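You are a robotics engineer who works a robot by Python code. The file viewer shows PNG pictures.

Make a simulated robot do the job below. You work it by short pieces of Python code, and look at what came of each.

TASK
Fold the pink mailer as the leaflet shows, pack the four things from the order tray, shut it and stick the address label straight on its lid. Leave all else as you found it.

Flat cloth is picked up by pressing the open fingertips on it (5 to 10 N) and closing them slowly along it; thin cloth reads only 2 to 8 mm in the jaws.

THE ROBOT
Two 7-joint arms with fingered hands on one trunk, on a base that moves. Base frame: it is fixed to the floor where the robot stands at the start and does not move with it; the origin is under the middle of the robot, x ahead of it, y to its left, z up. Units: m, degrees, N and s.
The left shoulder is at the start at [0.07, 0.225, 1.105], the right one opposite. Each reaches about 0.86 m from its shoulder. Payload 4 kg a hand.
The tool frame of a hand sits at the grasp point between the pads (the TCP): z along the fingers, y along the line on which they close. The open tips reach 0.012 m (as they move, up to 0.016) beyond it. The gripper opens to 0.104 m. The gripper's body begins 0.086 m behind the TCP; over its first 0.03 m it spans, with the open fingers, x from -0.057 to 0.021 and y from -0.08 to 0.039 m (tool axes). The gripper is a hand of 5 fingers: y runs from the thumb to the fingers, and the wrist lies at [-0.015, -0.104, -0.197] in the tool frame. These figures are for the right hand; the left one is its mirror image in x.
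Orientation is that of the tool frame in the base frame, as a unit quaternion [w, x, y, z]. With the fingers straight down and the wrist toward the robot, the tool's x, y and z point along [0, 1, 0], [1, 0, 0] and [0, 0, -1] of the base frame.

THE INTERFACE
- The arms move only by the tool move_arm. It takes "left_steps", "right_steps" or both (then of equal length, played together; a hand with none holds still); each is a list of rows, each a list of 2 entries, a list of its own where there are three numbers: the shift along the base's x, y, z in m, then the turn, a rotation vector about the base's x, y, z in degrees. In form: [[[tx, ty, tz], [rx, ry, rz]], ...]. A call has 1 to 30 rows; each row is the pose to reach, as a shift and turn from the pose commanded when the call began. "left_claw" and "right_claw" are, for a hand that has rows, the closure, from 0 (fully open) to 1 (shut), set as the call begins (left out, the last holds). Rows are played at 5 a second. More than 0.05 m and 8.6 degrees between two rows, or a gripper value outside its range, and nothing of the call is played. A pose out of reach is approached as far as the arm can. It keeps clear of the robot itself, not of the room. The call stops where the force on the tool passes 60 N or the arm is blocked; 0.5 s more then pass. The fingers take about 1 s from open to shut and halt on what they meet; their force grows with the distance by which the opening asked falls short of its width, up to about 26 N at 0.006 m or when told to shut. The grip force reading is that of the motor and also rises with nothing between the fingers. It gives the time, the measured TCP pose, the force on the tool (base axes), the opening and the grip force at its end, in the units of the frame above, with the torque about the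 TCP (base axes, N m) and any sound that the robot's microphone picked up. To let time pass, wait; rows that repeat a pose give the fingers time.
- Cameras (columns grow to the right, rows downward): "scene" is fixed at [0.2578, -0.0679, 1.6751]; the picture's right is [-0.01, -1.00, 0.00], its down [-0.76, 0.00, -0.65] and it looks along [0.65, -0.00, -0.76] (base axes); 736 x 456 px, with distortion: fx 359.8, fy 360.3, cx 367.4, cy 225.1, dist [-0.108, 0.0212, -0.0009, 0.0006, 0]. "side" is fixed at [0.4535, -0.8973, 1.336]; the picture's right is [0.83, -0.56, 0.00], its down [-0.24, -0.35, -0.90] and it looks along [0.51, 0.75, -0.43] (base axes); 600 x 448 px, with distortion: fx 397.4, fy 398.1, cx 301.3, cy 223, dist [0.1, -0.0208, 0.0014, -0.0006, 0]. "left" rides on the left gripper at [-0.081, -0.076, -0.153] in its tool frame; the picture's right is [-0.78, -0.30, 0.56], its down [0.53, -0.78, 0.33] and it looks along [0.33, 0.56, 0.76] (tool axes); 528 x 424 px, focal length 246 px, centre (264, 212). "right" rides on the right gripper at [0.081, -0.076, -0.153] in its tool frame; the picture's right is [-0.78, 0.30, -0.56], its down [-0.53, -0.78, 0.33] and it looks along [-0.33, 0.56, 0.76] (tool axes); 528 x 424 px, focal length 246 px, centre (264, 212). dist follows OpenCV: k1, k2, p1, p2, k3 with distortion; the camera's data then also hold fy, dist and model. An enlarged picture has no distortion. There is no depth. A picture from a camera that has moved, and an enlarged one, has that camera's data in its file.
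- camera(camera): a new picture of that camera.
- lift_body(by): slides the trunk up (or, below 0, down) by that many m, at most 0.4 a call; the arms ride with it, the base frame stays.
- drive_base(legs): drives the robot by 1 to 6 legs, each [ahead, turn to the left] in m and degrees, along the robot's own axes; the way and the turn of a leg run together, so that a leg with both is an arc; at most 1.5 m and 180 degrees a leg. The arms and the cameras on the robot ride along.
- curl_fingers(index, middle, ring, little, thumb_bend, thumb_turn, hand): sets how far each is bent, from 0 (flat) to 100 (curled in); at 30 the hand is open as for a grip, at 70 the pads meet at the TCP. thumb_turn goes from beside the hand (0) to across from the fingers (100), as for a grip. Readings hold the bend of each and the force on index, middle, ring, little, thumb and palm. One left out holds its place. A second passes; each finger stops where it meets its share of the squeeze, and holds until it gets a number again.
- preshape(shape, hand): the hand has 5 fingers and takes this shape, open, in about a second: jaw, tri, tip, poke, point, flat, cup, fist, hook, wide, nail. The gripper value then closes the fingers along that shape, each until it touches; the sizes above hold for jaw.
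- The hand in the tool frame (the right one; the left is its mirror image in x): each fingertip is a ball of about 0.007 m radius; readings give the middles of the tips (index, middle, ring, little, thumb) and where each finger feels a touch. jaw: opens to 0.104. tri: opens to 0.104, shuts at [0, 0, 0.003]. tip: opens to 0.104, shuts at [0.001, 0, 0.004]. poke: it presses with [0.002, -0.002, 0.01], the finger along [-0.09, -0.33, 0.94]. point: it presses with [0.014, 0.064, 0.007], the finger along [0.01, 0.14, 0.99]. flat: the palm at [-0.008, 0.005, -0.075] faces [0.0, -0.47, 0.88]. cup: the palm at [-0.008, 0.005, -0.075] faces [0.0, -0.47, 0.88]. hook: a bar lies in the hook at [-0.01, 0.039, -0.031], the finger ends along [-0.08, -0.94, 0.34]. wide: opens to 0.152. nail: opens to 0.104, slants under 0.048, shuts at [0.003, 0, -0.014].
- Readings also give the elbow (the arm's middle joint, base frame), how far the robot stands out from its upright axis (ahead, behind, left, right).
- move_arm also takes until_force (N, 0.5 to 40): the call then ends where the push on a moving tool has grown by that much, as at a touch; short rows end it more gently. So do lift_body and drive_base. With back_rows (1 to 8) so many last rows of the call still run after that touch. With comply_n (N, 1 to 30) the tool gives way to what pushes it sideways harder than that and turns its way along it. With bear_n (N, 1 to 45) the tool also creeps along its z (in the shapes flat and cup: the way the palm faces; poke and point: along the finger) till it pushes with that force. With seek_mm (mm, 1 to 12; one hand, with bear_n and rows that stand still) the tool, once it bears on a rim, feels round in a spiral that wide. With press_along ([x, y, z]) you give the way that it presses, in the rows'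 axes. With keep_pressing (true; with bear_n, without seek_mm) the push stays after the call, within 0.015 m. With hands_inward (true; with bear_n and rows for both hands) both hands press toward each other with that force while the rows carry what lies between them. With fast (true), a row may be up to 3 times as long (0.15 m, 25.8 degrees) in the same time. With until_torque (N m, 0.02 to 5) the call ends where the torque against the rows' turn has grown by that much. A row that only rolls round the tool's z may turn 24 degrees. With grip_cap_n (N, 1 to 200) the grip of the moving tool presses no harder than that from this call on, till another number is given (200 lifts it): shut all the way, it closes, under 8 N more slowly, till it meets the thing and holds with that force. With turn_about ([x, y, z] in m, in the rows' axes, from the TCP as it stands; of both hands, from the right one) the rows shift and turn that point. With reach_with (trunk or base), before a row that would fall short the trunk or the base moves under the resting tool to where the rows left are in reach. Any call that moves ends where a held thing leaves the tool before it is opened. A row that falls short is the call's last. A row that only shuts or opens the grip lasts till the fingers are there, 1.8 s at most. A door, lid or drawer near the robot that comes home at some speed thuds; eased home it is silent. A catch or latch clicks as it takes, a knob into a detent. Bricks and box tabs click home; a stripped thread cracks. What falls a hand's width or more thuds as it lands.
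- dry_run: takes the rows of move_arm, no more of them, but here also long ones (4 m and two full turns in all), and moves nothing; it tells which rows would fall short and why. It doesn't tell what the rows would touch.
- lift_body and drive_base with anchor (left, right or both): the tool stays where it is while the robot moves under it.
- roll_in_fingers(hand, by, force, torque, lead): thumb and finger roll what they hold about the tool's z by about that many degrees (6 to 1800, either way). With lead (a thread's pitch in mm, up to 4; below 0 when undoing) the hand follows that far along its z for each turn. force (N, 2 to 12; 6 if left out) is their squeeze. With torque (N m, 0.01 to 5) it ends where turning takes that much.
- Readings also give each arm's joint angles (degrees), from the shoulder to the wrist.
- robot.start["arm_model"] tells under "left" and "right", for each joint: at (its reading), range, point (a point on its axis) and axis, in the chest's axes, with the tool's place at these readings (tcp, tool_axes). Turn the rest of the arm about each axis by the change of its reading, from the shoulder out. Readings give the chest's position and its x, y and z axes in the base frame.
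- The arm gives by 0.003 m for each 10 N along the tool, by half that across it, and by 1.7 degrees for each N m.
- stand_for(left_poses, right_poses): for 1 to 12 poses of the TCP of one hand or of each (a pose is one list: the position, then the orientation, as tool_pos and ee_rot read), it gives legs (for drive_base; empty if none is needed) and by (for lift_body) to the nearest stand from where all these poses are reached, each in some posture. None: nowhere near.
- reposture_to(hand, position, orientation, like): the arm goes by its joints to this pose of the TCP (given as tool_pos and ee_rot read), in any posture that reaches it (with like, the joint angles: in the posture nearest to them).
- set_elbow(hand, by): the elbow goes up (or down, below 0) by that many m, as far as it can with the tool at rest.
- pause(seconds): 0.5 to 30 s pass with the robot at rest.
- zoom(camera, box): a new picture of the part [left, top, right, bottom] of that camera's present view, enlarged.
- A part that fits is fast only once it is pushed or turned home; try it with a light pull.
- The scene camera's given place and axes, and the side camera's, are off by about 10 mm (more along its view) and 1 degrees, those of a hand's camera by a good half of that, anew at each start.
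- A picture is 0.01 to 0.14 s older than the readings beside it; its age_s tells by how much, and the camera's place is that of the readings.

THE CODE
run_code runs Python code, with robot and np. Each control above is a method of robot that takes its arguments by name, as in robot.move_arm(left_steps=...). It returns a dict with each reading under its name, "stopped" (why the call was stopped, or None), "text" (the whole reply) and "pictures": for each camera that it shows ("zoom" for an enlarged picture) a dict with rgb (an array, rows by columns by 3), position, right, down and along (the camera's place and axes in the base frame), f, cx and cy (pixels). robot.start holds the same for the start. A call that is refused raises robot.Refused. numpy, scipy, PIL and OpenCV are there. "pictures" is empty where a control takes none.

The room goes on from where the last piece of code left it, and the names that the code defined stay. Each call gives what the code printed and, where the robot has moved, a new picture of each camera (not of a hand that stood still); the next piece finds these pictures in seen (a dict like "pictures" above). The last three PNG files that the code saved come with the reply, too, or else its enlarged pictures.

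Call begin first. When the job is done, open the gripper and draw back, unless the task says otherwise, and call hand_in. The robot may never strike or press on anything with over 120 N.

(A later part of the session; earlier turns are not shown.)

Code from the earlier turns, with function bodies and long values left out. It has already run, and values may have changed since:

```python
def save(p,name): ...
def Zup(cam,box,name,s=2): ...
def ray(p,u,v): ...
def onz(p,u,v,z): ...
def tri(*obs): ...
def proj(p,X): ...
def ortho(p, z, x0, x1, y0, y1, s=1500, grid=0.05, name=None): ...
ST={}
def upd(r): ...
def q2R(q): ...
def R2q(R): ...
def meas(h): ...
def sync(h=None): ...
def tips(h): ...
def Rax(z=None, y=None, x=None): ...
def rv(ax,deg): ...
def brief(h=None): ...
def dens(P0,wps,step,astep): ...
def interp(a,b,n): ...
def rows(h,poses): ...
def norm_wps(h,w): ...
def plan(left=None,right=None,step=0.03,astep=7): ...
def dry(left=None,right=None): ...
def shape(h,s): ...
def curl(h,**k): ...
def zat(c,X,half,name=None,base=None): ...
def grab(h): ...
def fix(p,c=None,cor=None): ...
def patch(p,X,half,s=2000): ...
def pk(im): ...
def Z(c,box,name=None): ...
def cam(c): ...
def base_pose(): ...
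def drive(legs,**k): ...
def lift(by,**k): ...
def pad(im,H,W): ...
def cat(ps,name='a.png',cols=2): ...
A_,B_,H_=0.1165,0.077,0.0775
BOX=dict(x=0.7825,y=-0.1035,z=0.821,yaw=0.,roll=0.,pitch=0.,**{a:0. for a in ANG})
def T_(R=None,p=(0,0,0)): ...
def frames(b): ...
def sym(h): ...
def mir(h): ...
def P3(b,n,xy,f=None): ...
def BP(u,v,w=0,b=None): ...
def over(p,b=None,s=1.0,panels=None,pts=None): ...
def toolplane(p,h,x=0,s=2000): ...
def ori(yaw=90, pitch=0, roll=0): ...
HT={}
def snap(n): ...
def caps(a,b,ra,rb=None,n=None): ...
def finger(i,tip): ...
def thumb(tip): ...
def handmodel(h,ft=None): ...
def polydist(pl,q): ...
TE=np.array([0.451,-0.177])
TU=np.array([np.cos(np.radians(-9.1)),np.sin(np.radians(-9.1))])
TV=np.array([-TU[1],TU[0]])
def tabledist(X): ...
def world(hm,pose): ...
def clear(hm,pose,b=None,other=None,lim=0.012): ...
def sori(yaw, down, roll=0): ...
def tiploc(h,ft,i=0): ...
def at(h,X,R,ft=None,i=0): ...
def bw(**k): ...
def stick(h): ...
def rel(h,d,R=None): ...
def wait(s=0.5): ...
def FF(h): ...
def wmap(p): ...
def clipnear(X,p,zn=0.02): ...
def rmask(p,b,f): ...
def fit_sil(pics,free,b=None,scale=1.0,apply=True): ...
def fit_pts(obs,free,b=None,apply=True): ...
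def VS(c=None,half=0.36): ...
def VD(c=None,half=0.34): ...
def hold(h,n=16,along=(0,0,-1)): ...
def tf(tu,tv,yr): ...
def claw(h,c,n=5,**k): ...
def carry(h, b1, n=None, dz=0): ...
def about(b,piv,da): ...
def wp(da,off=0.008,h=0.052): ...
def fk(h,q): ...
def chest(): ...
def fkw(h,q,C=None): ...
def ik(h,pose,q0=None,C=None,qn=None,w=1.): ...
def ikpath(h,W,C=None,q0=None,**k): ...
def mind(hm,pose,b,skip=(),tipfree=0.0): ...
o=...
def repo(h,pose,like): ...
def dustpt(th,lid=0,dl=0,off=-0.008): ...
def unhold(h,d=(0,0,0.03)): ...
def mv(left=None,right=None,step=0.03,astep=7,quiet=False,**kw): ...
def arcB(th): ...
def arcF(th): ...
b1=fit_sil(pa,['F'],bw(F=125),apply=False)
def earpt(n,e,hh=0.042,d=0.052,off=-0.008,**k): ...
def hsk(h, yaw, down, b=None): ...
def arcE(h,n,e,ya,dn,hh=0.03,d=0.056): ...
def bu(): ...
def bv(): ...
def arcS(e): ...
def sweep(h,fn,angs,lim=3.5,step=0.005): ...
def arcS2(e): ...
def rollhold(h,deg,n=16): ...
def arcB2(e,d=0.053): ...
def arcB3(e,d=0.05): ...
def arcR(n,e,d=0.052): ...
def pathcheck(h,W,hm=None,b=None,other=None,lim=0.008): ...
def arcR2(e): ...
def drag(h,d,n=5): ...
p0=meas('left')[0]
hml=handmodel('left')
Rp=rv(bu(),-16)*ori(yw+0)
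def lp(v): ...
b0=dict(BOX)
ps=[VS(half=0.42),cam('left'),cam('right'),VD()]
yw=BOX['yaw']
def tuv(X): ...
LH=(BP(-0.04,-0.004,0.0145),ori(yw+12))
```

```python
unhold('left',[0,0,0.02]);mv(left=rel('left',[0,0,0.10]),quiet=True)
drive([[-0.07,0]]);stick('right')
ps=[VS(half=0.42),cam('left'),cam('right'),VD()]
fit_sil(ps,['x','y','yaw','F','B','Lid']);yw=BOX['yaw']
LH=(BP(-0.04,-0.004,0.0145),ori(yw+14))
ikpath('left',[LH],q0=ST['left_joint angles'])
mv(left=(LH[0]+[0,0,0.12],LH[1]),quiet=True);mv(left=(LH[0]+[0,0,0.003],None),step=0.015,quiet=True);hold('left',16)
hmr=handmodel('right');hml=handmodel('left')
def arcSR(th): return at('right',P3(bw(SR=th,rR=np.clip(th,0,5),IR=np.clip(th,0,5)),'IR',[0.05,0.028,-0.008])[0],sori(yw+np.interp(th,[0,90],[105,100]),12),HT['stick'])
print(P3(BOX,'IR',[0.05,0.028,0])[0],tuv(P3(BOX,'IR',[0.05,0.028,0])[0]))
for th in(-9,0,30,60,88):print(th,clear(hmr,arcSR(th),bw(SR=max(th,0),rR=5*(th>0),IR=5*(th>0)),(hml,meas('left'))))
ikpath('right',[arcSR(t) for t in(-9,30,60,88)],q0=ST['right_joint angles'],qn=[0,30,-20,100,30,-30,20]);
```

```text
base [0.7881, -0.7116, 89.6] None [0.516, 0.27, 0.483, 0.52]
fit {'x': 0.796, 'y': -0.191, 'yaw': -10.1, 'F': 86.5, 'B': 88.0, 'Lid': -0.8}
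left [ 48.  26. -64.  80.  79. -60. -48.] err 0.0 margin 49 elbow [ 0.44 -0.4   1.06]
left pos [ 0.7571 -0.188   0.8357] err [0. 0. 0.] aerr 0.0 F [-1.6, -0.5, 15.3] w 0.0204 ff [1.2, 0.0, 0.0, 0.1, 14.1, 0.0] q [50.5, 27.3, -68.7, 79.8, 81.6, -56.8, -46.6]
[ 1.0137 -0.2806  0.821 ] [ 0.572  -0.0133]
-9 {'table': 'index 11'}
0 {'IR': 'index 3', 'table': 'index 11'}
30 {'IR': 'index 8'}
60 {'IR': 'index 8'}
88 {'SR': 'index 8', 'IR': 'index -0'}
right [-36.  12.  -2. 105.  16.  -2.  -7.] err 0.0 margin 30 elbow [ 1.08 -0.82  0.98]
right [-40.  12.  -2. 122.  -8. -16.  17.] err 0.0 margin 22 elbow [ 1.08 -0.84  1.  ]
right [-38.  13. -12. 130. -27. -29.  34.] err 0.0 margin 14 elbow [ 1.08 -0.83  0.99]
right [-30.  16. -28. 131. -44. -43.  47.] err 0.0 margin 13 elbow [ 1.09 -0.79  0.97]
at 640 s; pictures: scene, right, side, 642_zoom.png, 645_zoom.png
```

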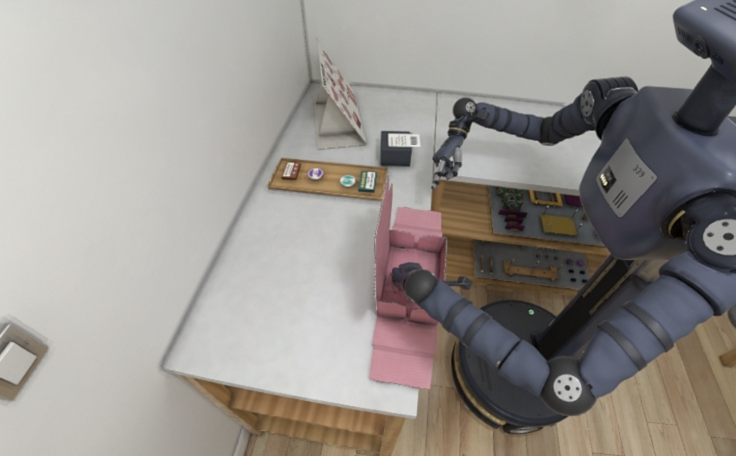

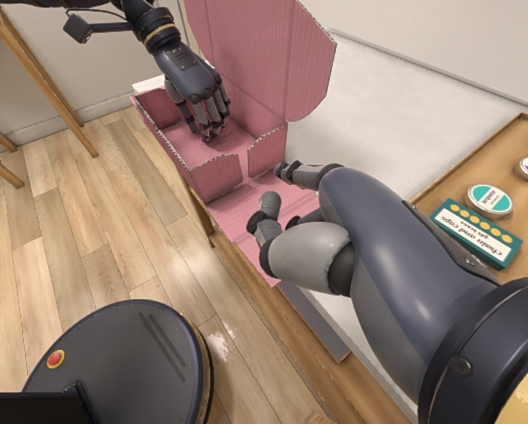

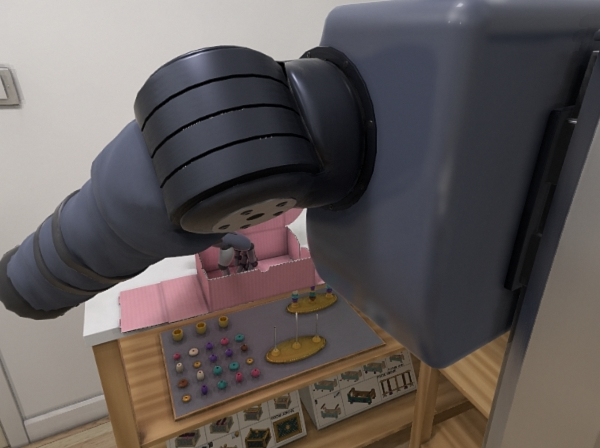

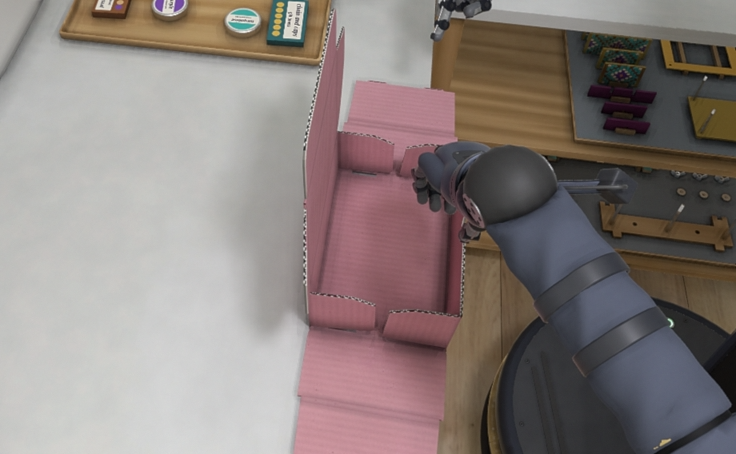

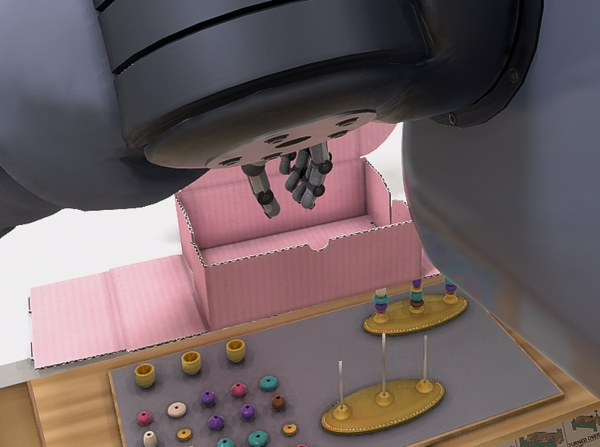

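```python
print(ST['right_fingertips'][0],HT['stick'][0],ST['right_bend'])
curl('right',index=0);wait();print(ST['right_fingertips'][0]);hmr=handmodel('right')
def arcSR(th): return at('right',P3(bw(SR=th,rR=np.clip(th,0,5),IR=np.clip(th,0,5)),'IR',[0.049,0.028,-0.008])[0],sori(yw+np.interp(th,[0,90],[116,102]),18),HT['stick'])
w0=arcSR(-10)
W0=[(w0[0]+[0.0,-0.06,0.16],w0[1]),(w0[0]+[0.008,-0.05,0.0],None),w0]
pathcheck('right',W0);ikpath('right',norm_wps('right',W0)+[arcSR(t) for t in(30,60,88)],q0=ST['right_joint angles'],qn=[0,30,-20,100,30,-30,20])
print(dry(right=W0+[arcSR(t) for t in(30,60,88)]))
```

```text
[0.0105, 0.0817, -0.009] [0.0122, 0.0961, -0.0237] [12.0, 100.0, 100.0, 100.0, 99.0, 87.0]
[0.0105, 0.0817, -0.009]
right path {}
right [-49.   5.  21. 141.  52. -42. -39.] err 0.0 margin 3 elbow [ 1.05 -0.88  1.03]
right [-43.  19.   3. 109.  74. -13. -62.] err 0.0 margin 23 elbow [ 1.12 -0.84  1.02]
right [-34.  25.  -4. 107.  42. -11. -25.] err 0.0 margin 32 elbow [ 1.15 -0.8   1.  ]
right [-38.  28.  -4. 125.   4. -24.  18.] err 0.0 margin 19 elbow [ 1.17 -0.81  1.02]
right [-33.  28. -15. 134. -18. -40.  36.] err 0.0 margin 10 elbow [ 1.16 -0.79  1.  ]
right [-25.  21. -29. 135. -32. -53.  41.] err 0.0 margin 9 elbow [ 1.12 -0.76  0.97]
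every row is in reach
right fingertips at the last pose, as now bent (base frame): [[0.911, -0.271, 0.917], [0.935, -0.37, 0.928], [0.95, -0.373, 0.932], [0.962, -0.374, 0.935], [0.905, -0.324, 0.914]]
at 642 s; pictures: scene, side
```

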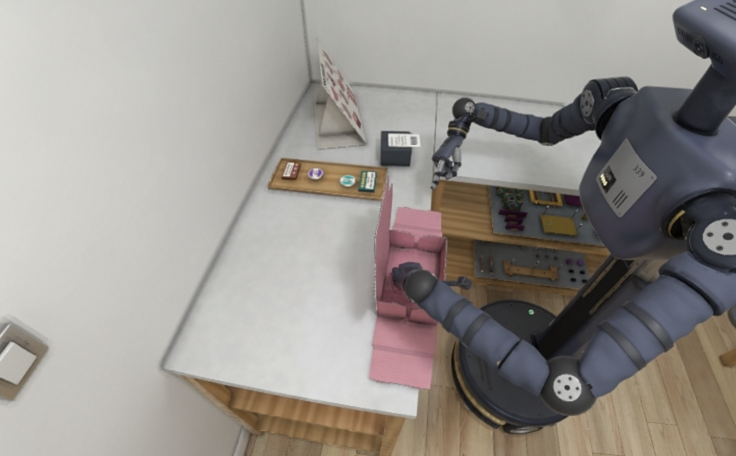

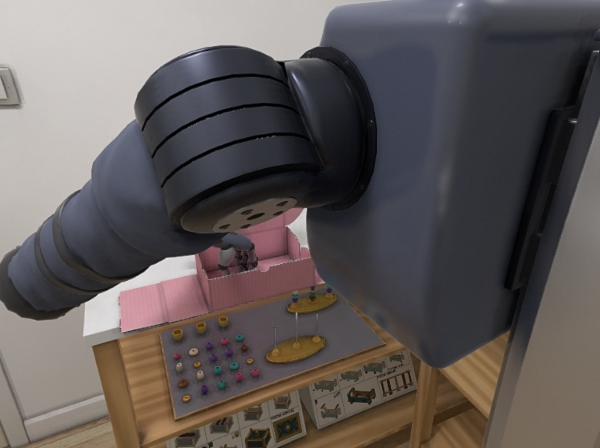

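```python
curl('right',index=30);curl('right',index=0);wait();print(ST['right_fingertips'][0],ST['right_bend'])
hmr=handmodel('right');FTr=ST['right_fingertips']
def arcSR(th): return at('right',P3(bw(SR=th,rR=np.clip(th,0,5),IR=np.clip(th,0,5)),'IR',[0.049,0.028,-0.008])[0],sori(yw+np.interp(th,[0,90],[116,102]),18),FTr)
w0=arcSR(-10)
W0=[(w0[0]+[0.0,-0.01,0.13],w0[1]),(w0[0]+[0.008,-0.05,0.08],None),(w0[0]+[0.008,-0.05,0.0],None),w0]
pathcheck('right',W0);print(dry(right=W0))
mv(right=W0[:3]);mv(right=W0[3],step=0.01);print(ST['right_elbow'],tuv(tips('right')[0]),tips('right')[0])
cat([over(p) for p in [VS(BP(0.14,0,0.04),half=0.25),cam('right')]])
```

```text
[0.0083, 0.0624, 0.0005] [27.0, 100.0, 100.0, 100.0, 99.0, 87.0]
right path {'IR': (-8.0, 'index', '25/25'), 'table': (5.0, 'index', '25/25')}
every row is in reach
right fingertips at the last pose, as now bent (base frame): [[1.011, -0.281, 0.794], [1.052, -0.359, 0.821], [1.067, -0.359, 0.825], [1.079, -0.357, 0.829], [1.012, -0.322, 0.808]]
right pos [ 1.0424 -0.3826  0.7701] err [-0.2 -0.4  0.5] aerr 0.3 F [0.3, 0.1, 0.2] w 0.0285 ff [0.0, 0.1, 0.0, 0.1, 0.1, 0.1] q [-41.9, 22.5, 1.6, 116.5, 45.2, -15.3, -30.1]
right pos [ 1.0341 -0.3323  0.7711] err [-0.5 -0.1  1.5] aerr 0.3 F [-0.6, -2.5, -0.3] w 0.028 ff [1.8, 0.1, 0.0, 0.0, 0.0, 0.1] q [-32.6, 19.1, 1.2, 113.2, 41.5, -22.0, -28.2]
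[1.1185, -0.795, 0.9871] [ 0.5685 -0.0133] [ 1.0103 -0.2801  0.7932]
at 650 s; pictures: scene, right, side, a.png
```

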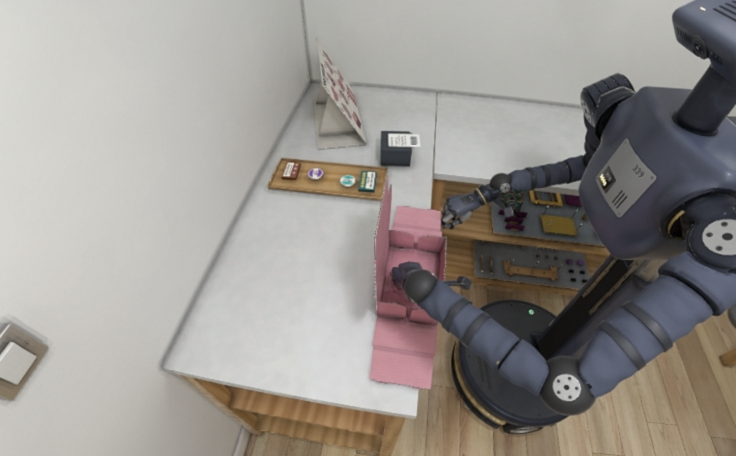

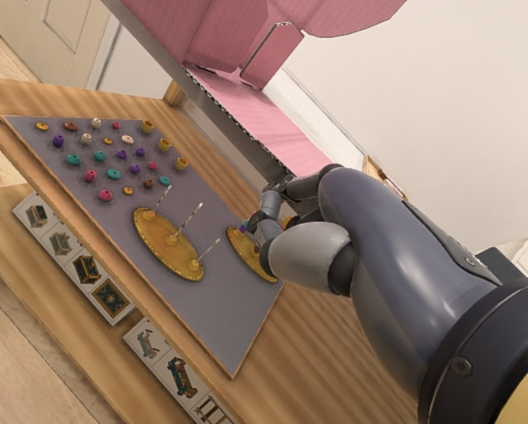

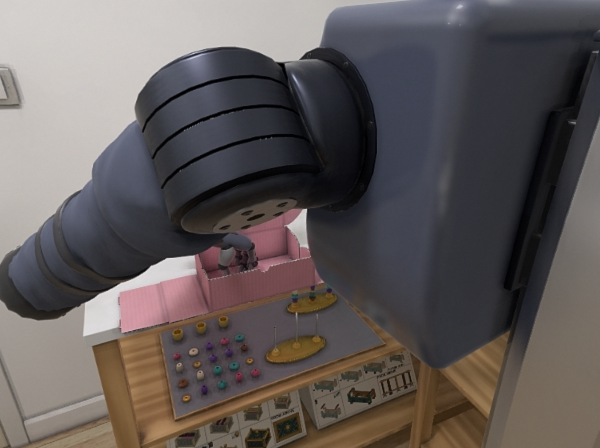

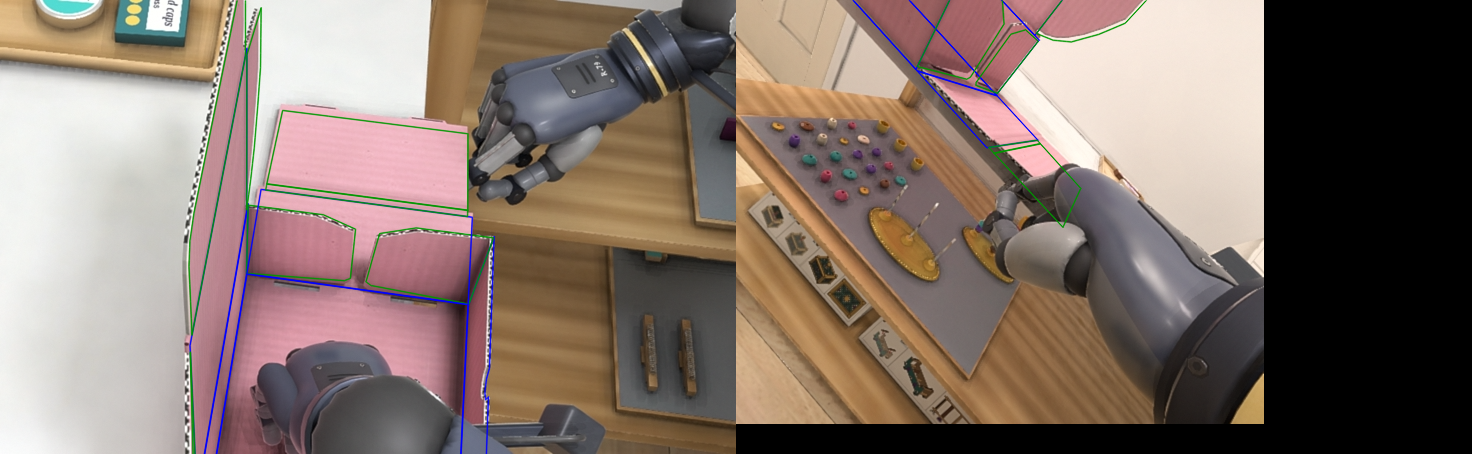

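```python
mv(right=rel('right',[0.008,-0.05,0]),step=0.012,quiet=True)
shape('right','point');wait(1);print(ST['right_bend'],ST['right_fingertips'][0])
r=curl('right',index=0);print([l for l in r['text'].split('\n') if not l.startswith(('left_',))])
for i in range(3): wait(1);print(ST['right_bend'],ST['right_fingertips'][0])
```

```text
[29.0, 100.0, 100.0, 100.0, 99.0, 87.0] [0.0129, 0.0586, 0.0035]
['time: 654.3', 'right_tool_pos: [1.0417, -0.3835, 0.7708]', 'right_ee_rot: [-0.027, -0.137, 0.97, 0.199]', 'right_contact_force: [0.1, -0.5, 0.1]', 'right_mean force: [-0.06, 0.18, 0.01]', 'right_ft_torque: [0.01, -0.03, 0.01]', 'right_width: 0.027', 'right_gripper_force: 0.2', 'right_shape: fingers', 'right_bend: [29.0, 100.0, 100.0, 100.0, 99.0, 87.0]', 'right_finger forces: [0.0, 0.0, 0.1, 0.0, 0.0, 0.0]', 'right_fingertips: [[0.0082, 0.059, 0.0026], [-0.0101, -0.0078, -0.0569], [-0.0248, -0.0085, -0.0629], [-0.0373, -0.0088, -0.0675], [0.0182, 0.0311, -0.0273]]', 'right_joint angles: [-42.1, 22.0, 2.0, 116.7, 46.2, -15.7, -31.3]', 'right_elbow: [1.1381, -0.8321, 1.0166]', 'trunk travel left (down, up): [-0.752, 0.188]', 'robot x, y, heading: [0.788, -0.7116, 89.6]', 'stands out: [0.585, 0.27, 0.437, 0.414]', 'chest position: [0.789, -0.713, 1.257]', 'chest axes: [[0.0131, 0.9999, 0.0014], [-0.9999, 0.0131, 0.0002], [0.0002, -0.0014, 1.0]]', 'stops so far: 1']
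[29.0, 100.0, 100.0, 100.0, 99.0, 87.0] [0.0082, 0.059, 0.0026]
[29.0, 100.0, 100.0, 100.0, 99.0, 87.0] [0.0082, 0.059, 0.0026]
[29.0, 100.0, 100.0, 100.0, 99.0, 87.0] [0.0082, 0.059, 0.0026]
at 657 s; pictures: scene, right, side
```

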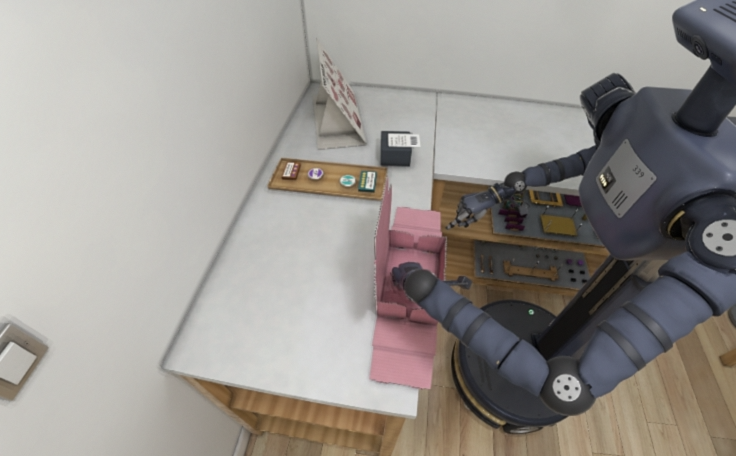

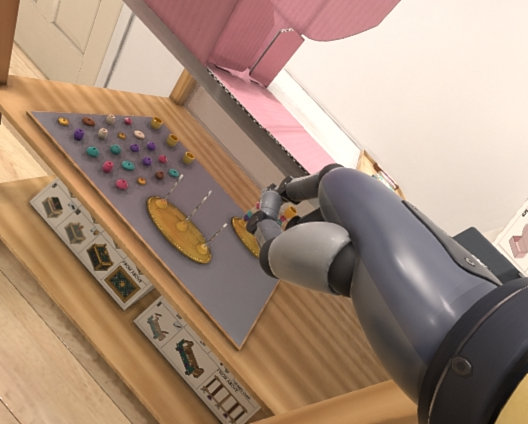

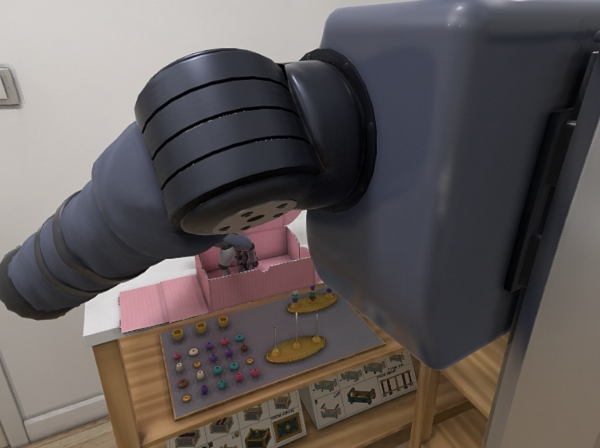

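```python
mv(right=[(None,None)]*2,grip_cap_n=200,quiet=True)
curl('right',index=0);wait(1);print(ST['right_bend'],ST['right_fingertips'][0])
if ST['right_bend'][0]>3:
    curl('right',middle=75);print(ST['right_bend']);curl('right',index=0);wait(1);print(ST['right_bend'],ST['right_fingertips'][0])
    curl('right',middle=100);wait(1);print(ST['right_bend'],ST['right_fingertips'])
```

```text
[0.0, 100.0, 100.0, 100.0, 99.0, 87.0] [0.011, 0.0948, -0.0226]
at 661 s; pictures: scene, right, side
```

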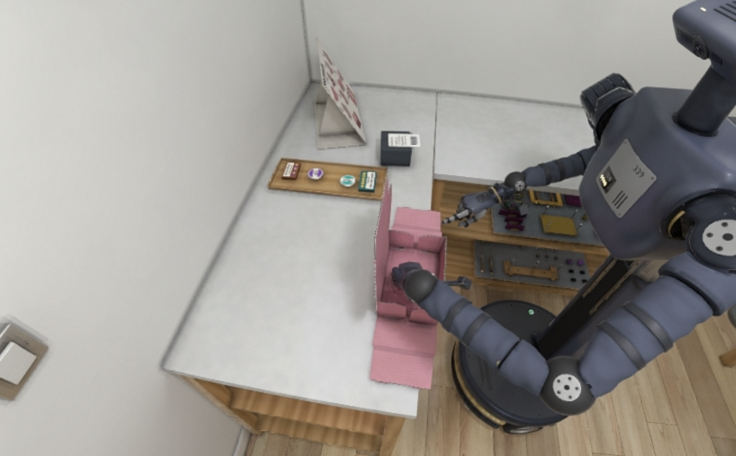

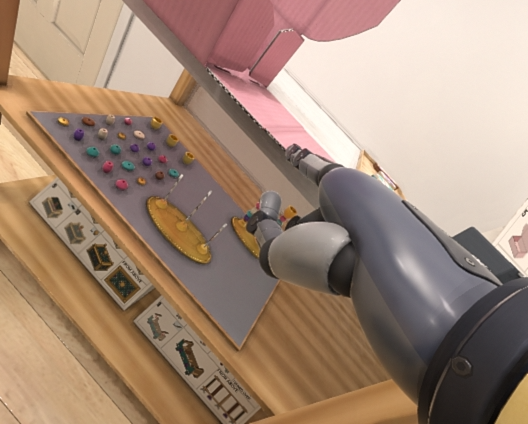

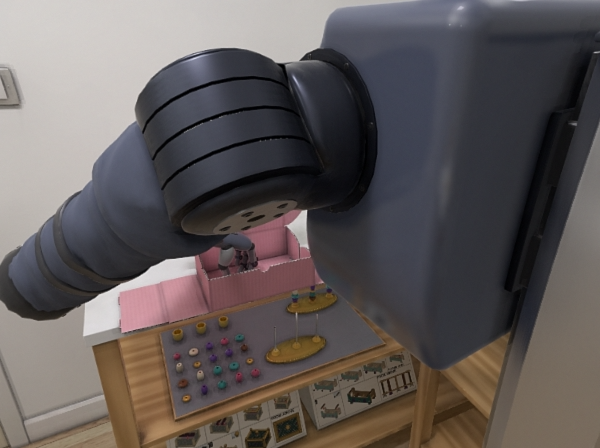

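```python
hmr=handmodel('right');FTr=ST['right_fingertips']
ps=[VS(half=0.42),cam('left'),VD()];fit_sil(ps,['x','y','yaw','F','B','SR']);yw=BOX['yaw'];BOX['SR']=0.
w0=arcSR(-10)
W0=[(w0[0]+[0.008,-0.045,0.0],w0[1]),w0]
o=pathcheck('right',W0);assert all(v[0]>1 for v in o.values())
mv(right=W0,step=0.01)
ok=sweep('right',arcSR,[0,10,25,40,52],step=0.007)
ps=[VS(BP(0.1,0,0.04),half=0.25),cam('right'),cam('left')]
b1=fit_sil(ps,['SR','rR','IR'],bw(SR=52,rR=5,IR=5),apply=False)
cat([over(p,b1) for p in ps])
```

```text
fit {'x': 0.7953, 'y': -0.189, 'yaw': -9.5, 'F': 86.0, 'B': 88.2, 'SR': 0.2}
right path {'IR': (-1.0, 'index', '7/7'), 'table': (1.0, 'index', '7/7')}
Traceback (most recent call last):
  File "code73", line 5, in <module>
    o=pathcheck('right',W0);assert all(v[0]>1 for v in o.values())
                                   ~~~^^^^^^^^^^^^^^^^^^^^^^^^^^^^
AssertionError
at 661 s; pictures: 675_zoom.png, 677_zoom.png
```

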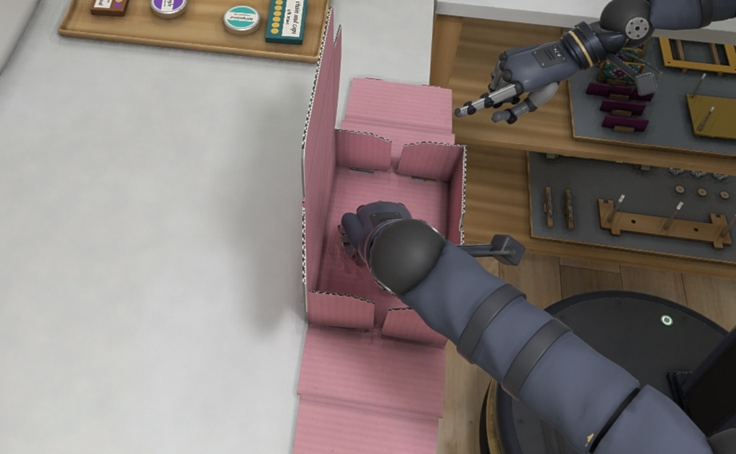

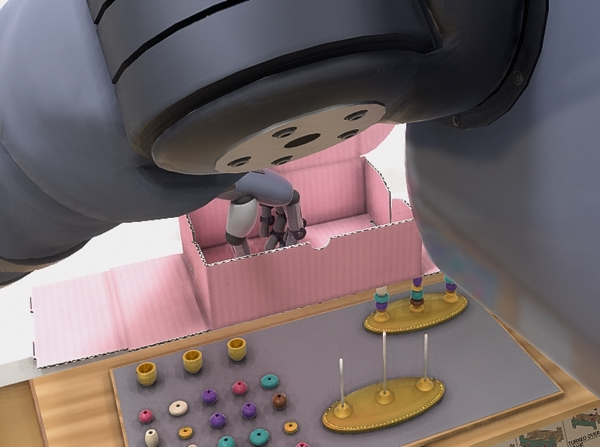

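```python
def arcSR(th): return at('right',P3(bw(SR=th,rR=np.clip(th,0,5),IR=np.clip(th,0,5)),'IR',[np.interp(th,[5,25],[0.054,0.047]),0.028,-0.008])[0],sori(yw+np.interp(th,[0,90],[116,102]),np.interp(th,[0,40],[10,18])),FTr)
w0=arcSR(-11)
W0=[(w0[0]+[0.008,-0.04,0.0],w0[1]),w0]
o=pathcheck('right',W0);assert all(v[0]>1 for v in o.values())
mv(right=W0,step=0.01)
ok=sweep('right',arcSR,[0,10,25,40,52],step=0.007)
ps=[VS(BP(0.1,0,0.04),half=0.25),cam('right'),cam('left')]
b1=fit_sil(ps,['SR','rR','IR'],bw(SR=52,rR=5,IR=5),apply=False)
cat([over(p,b1) for p in ps])
```

```text
right path {'IR': (6.0, 'index', '1/7'), 'table': (6.0, 'index', '7/7')}
right pos [ 1.0402 -0.3462  0.7229] err [ 0.1 -2.9 -0.5] aerr 0.2 F [0.4, 0.9, 0.2] w 0.0532 ff [0.0, 0.0, 0.0, 0.1, 0.0, 0.0] q [-30.2, 34.4, -16.6, 99.3, 51.9, 8.9, -27.9]
0 [-0.3 -0.7 -0.8] 0.2 | 10 [ 0.8 -0.2 -0.1] 1.1 | 25 [ 1.1  0.9 -0.2] 1.5 | 40 [ 0.6  0.  -0.7] 1.0 | 52 [ 1.  -0.8 -1. ] 0.7 | 
fit {'SR': 51.5, 'rR': -5.0, 'IR': 11.0}
at 675 s; pictures: scene, right, side, a.png
```

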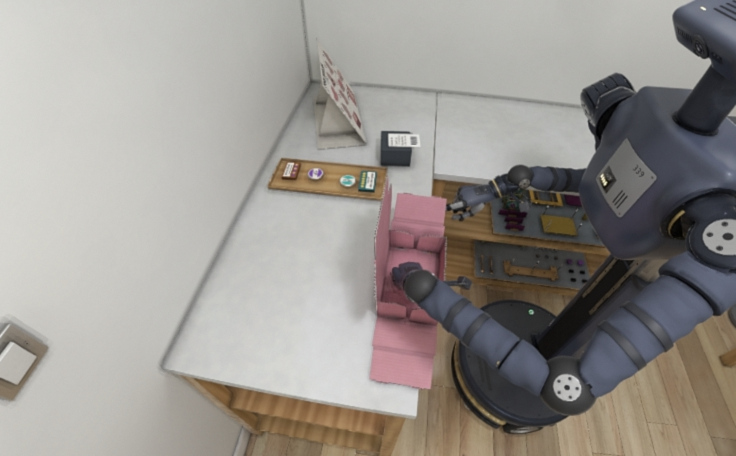

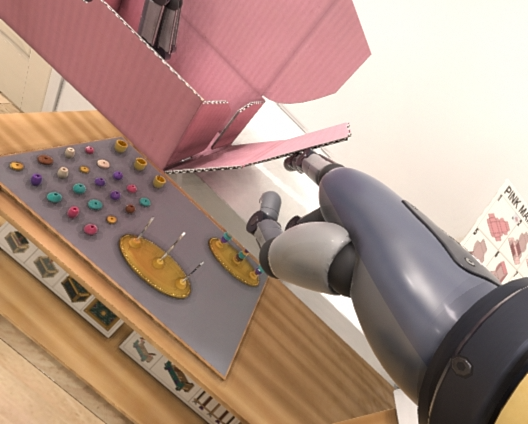

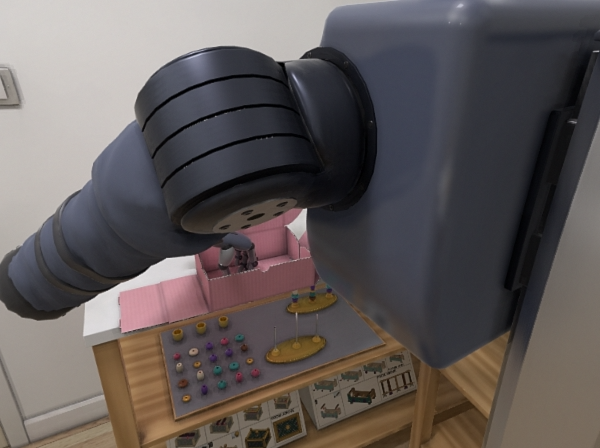

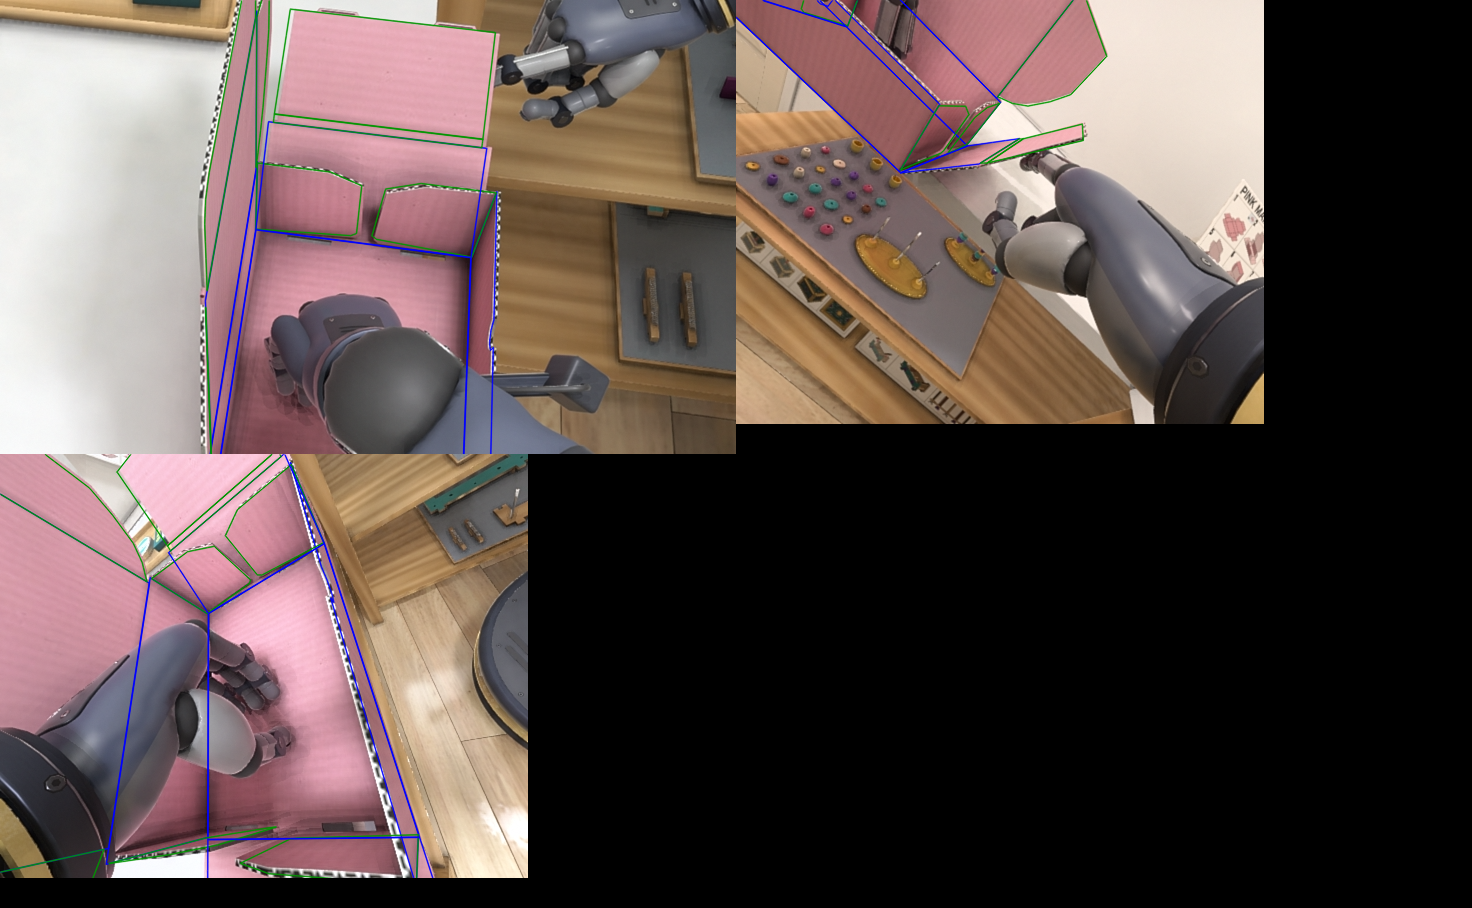

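```python
ok=sweep('right',arcSR,[64,75,84,91],step=0.006)
ps=[VS(BP(0.1,0,0.04),half=0.25),cam('right'),cam('left')]
b1=fit_sil(ps,['SR','IR'],bw(SR=88,rR=5,IR=5),apply=False)
mv(right=[arcSR(t) for t in(80,68,56,45)],step=0.007,quiet=True);wait(1)
ps2=[VS(BP(0.1,0,0.04),half=0.25),cam('right'),cam('left')]
fit_sil(ps2,['SR','IR'],bw(SR=58,rR=2,IR=2))
cat([over(p,b1) for p in ps]+[over(p) for p in ps2],cols=3)
```

```text
64 [ 0.1 -0.7  0.3] 0.6 | 75 [ 0.5  0.3 -0.2] 0.6 | 84 [ 1.8  0.5 -0.3] 0.6 | 91 [-0.1  0.6 -0.3] 0.5 | 
fit {'SR': 88, 'IR': 7.0}
fit {'SR': 59.0, 'IR': 8.2}
at 690 s; pictures: scene, right, side
```

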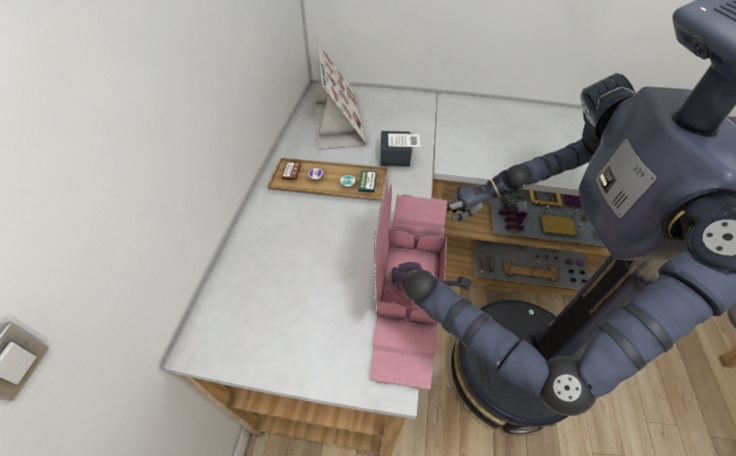

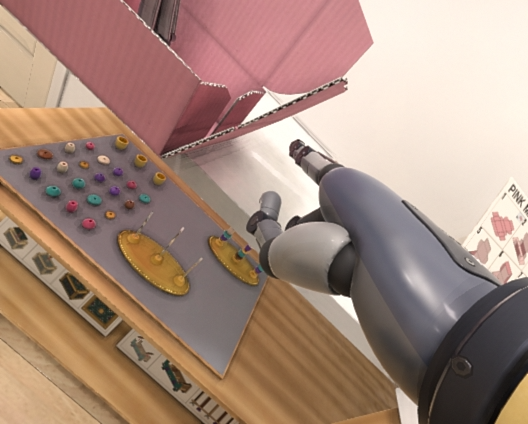

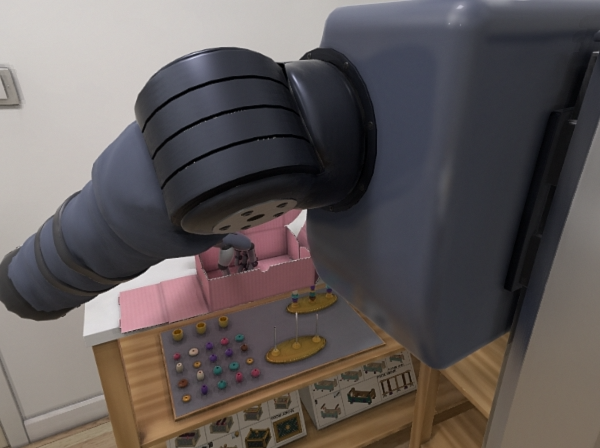

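```python
cat([over(p,b1) for p in ps[:2]]+[over(ps[2],b1),over(ps2[0])])
def pF(th): return at('right',P3(bw(F=th),'F',[-0.075,0.055,-0.008])[0],sori(yw+112,18),FTr)
W0=[rel('right',-0.05*bv()),(pF(66)[0]+[0,0,0],pF(66)[1]),pF(78)]
o=pathcheck('right',W0,other=(hml,meas('left')));print(dry(right=W0+[pF(94)]));assert all(v[0]>-1 for v in o.values())
mv(right=W0,step=0.02,quiet=True)
ok=sweep('right',pF,[88,92,95],step=0.003)
mv(right=pF(68),step=0.006,quiet=True);wait()
ps=[VS(half=0.3),cam('left'),cam('right')];fit_sil(ps,['x','y','yaw','F','B','Lid']);cat([over(p) for p in ps],'b.png')
```

```text
right path {'F': (6.0, 'index', '14/14')}
every row is in reach
right fingertips at the last pose, as now bent (base frame): [[0.854, -0.282, 0.882], [0.9, -0.384, 0.871], [0.915, -0.384, 0.874], [0.927, -0.383, 0.878], [0.862, -0.344, 0.857]]
88 [-0.4 -1.6  0.1] 1.4 | 92 [-1.5 -2.7  2.6] 4.0 | too hard
fit {'x': 0.7943, 'y': -0.1875, 'yaw': -9.5, 'F': 91.8, 'B': 88.2, 'Lid': -0.5}
at 697 s; pictures: scene, right, side, a.png, b.png
```

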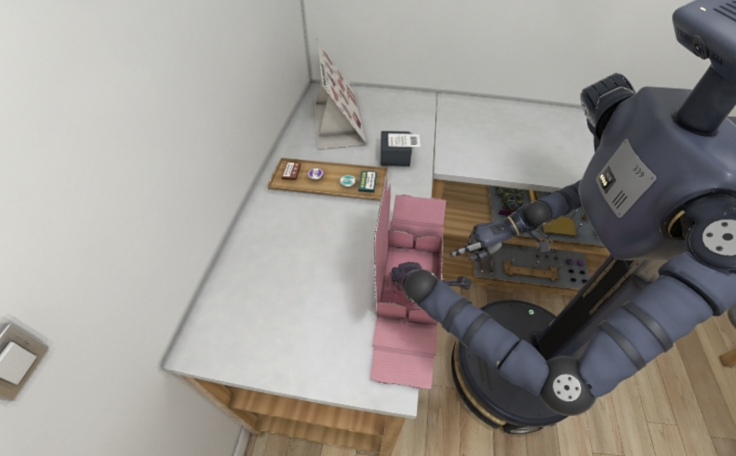

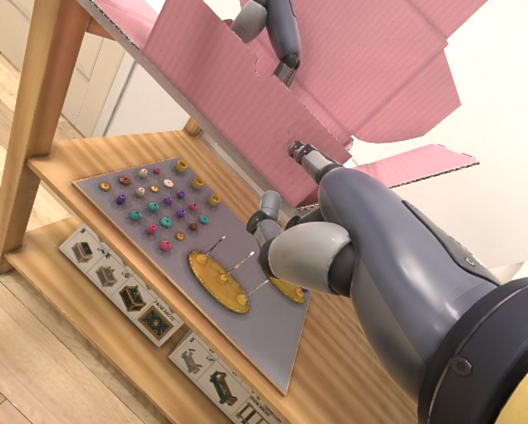

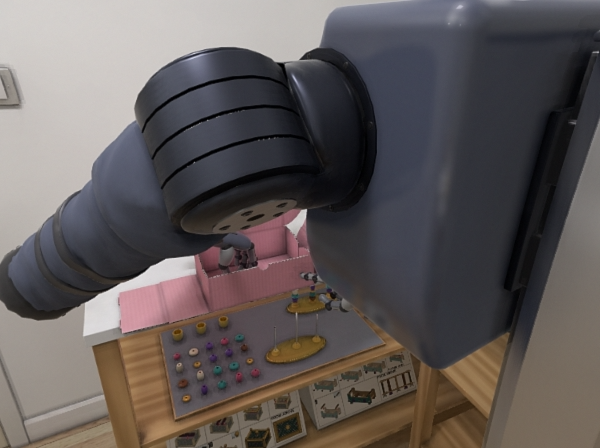

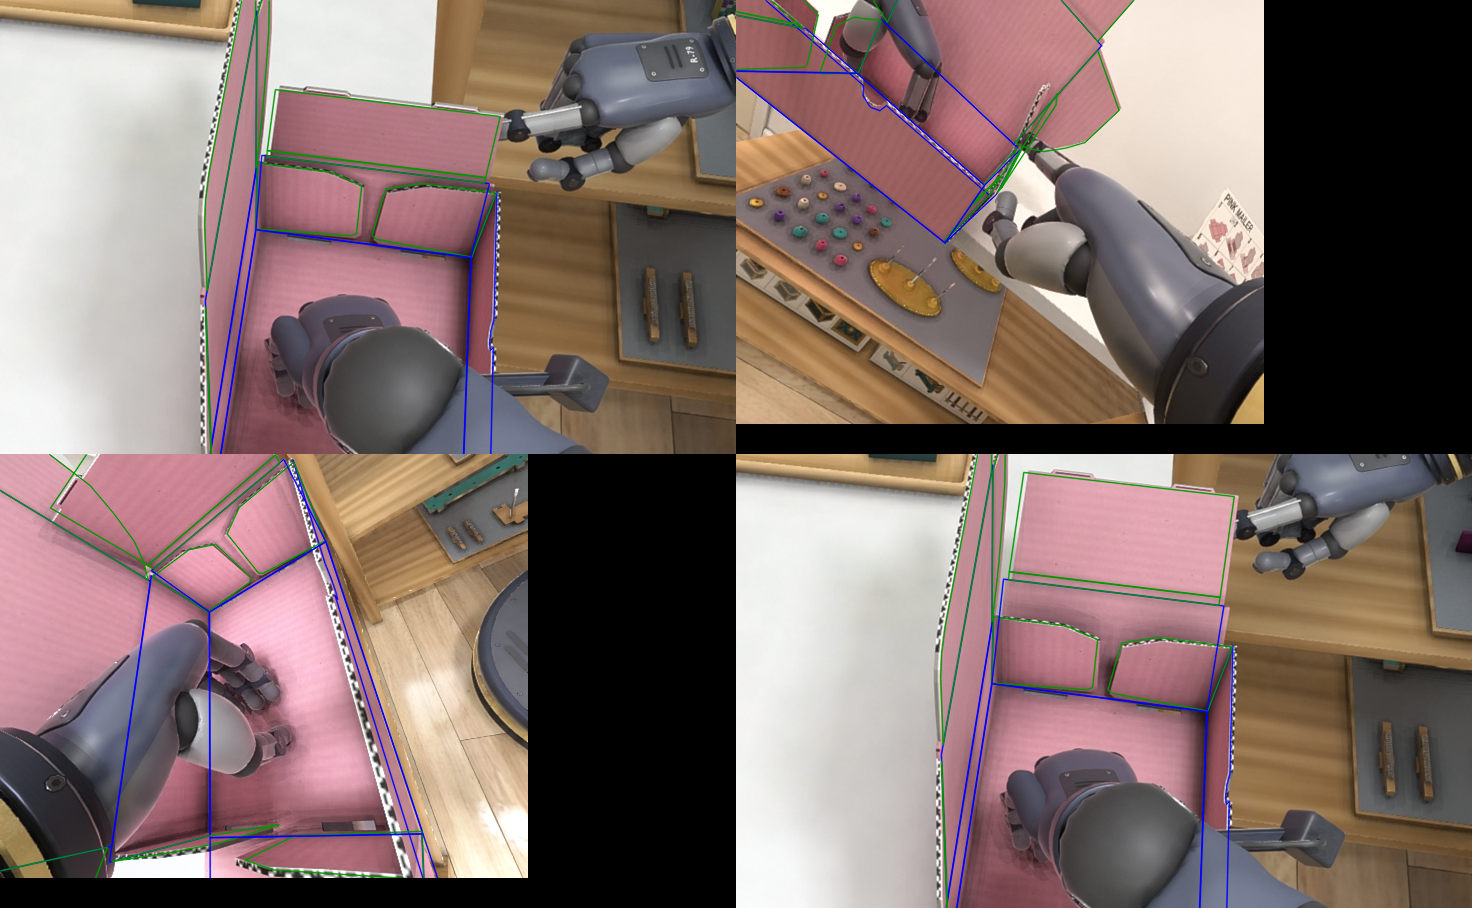

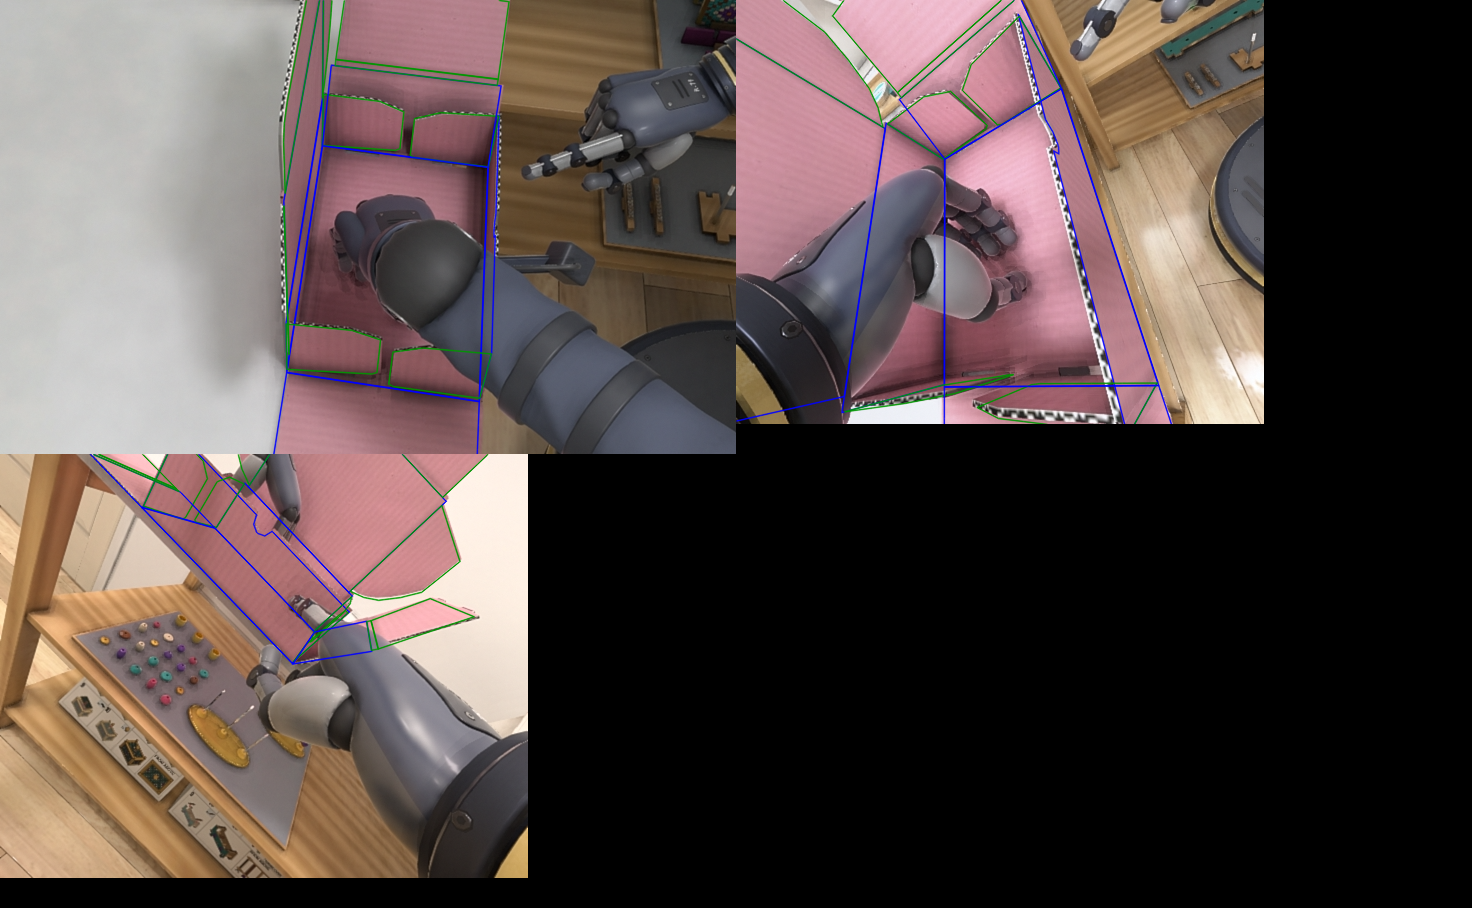

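```python
yw=BOX['yaw']
def jawft(w):
    y=w/2+0.007
    return [[0.006,y,0.0035],[-0.011,y,0.004],[-0.028,y+0.001,0],[-0.043,max(y,0.035),-0.014],[0,-y-0.001,0.002]]
def rollstate(s,S,ph): return bw(**{'S'+s:S,'r'+s:ph/2,'I'+s:ph/2})
def rollpose(h,S,ph,d=0.05,v0=-0.011,toff=0.0095):
    s='R' if h=='right' else 'L';g=1 if s=='R' else -1
    b=rollstate(s,S,ph);f=frames(b);Pf=P3(b,'I'+s,[0,d,-0.0085],f)[0]
    pitch=np.interp(ph,[90,130,180],[32,9,0]);R=ori(BOX['yaw']+(180 if s=='R' else 0),pitch)
    sin_=A_-g*(Pf-BP(0,0))@bu()
    L=(sin_+toff)/np.cos(np.radians(pitch)) if ph>=90 else np.interp(ph,[45,90],[0.088,0.078])
    w=L-0.015
    return (Pf+v0*bv()-R.apply([0,w/2+0.007,0.004]),R),w,b
SEQ=[(50,10),(62,10),(76,12),(90,18),(90,35),(90,55),(90,72),(90,90),(90,105),(90,120),(90,135),(90,150),(90,165),(90,180)]
hml=handmodel('left');Ws=[]
for S,ph in SEQ:
    w,wd,b=rollpose('right',S,ph);Ws.append(w)
    if S<59:b=BOX
    print(S,ph,'w %.3f'%wd,w[0],clear(handmodel('right',jawft(wd)),w,b,(hml,meas('left')),0.008),clear(hml,meas('left'),b).get('IR'))
qs=ikpath('right',Ws[::2]+Ws[-1:],qn=[10,50,-10,100,80,-70,-40]);print(ST['right_joint angles'])
```

```text
50 10 w 0.073 [ 1.0316 -0.2383  0.9062] {} None
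62 10 w 0.073 [ 1.0082 -0.2344  0.922 ] {'IR': 'middle -7'} None
76 12 w 0.073 [ 0.9757 -0.229   0.9341] {'IR': 'middle -2'} None
90 18 w 0.073 [ 0.9376 -0.2226  0.9369] {'IR': 'middle 0'} None
90 35 w 0.073 [ 0.9226 -0.2201  0.9324] {'IR': 'middle 1'} None
90 55 w 0.071 [ 0.9066 -0.2174  0.9224] {'IR': 'middle 0'} None
90 72 w 0.067 [ 0.8955 -0.2156  0.9108] {'IR': 'middle 1'} None
90 90 w 0.060 [ 0.887  -0.2142  0.897 ] {'eFR': 'thumb 3', 'SR': 'thumb 3', 'IR': 'middle 0'} None
90 105 w 0.056 [ 0.8859 -0.214   0.8893] {'eFR': 'thumb 3', 'SR': 'thumb 2', 'IR': 'middle 0'} None
90 120 w 0.049 [ 0.8866 -0.2141  0.8817] {'eFR': 'thumb 2', 'SR': 'thumb 2', 'IR': 'middle 1'} None
90 135 w 0.042 [ 0.889  -0.2145  0.8735] {'eFR': 'thumb 2', 'SR': 'thumb 2', 'IR': 'middle 0'} None
90 150 w 0.033 [ 0.8931 -0.2152  0.8648] {'eFR': 'thumb 2', 'SR': 'thumb 2', 'IR': 'middle 1'} None
90 165 w 0.022 [ 0.8984 -0.2161  0.8583] {'eFR': 'thumb 2', 'SR': 'thumb 2', 'IR': 'middle 1'} None
90 180 w 0.009 [ 0.9044 -0.2171  0.8545] {'eFR': 'thumb 2', 'SR': 'thumb 1', 'IR': 'middle 0'} None
right [ 15.  42. -12.  84. 111. -78. -83.] err 0.0 margin 37 elbow [ 1.23 -0.57  1.02]
right [ 18.  40. -16.  91. 108. -73. -74.] err 0.0 margin 42 elbow [ 1.22 -0.55  1.02]
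right [ 21.  36. -22.  93. 103. -68. -70.] err 0.0 margin 47 elbow [ 1.2  -0.53  1.01]
right [ 21.  32. -25.  90. 101. -65. -71.] err 0.0 margin 50 elbow [ 1.19 -0.53  1.  ]
right [ 24.  31. -29.  91.  90. -66. -64.] err 0.0 margin 49 elbow [ 1.18 -0.51  1.  ]
right [ 28.  29. -34.  93.  74. -72. -52.] err 0.0 margin 43 elbow [ 1.17 -0.49  1.01]
right [ 29.  28. -35.  92.  69. -75. -50.] err 0.0 margin 40 elbow [ 1.16 -0.49  1.01]
right [ 29.  28. -35.  92.  67. -77. -49.] err 0.0 margin 38 elbow [ 1.16 -0.49  1.01]
[-36.4, 11.2, -24.6, 125.0, -29.2, -30.2, 27.1]
at 697 s; pictures: none, as the robot has not moved
```

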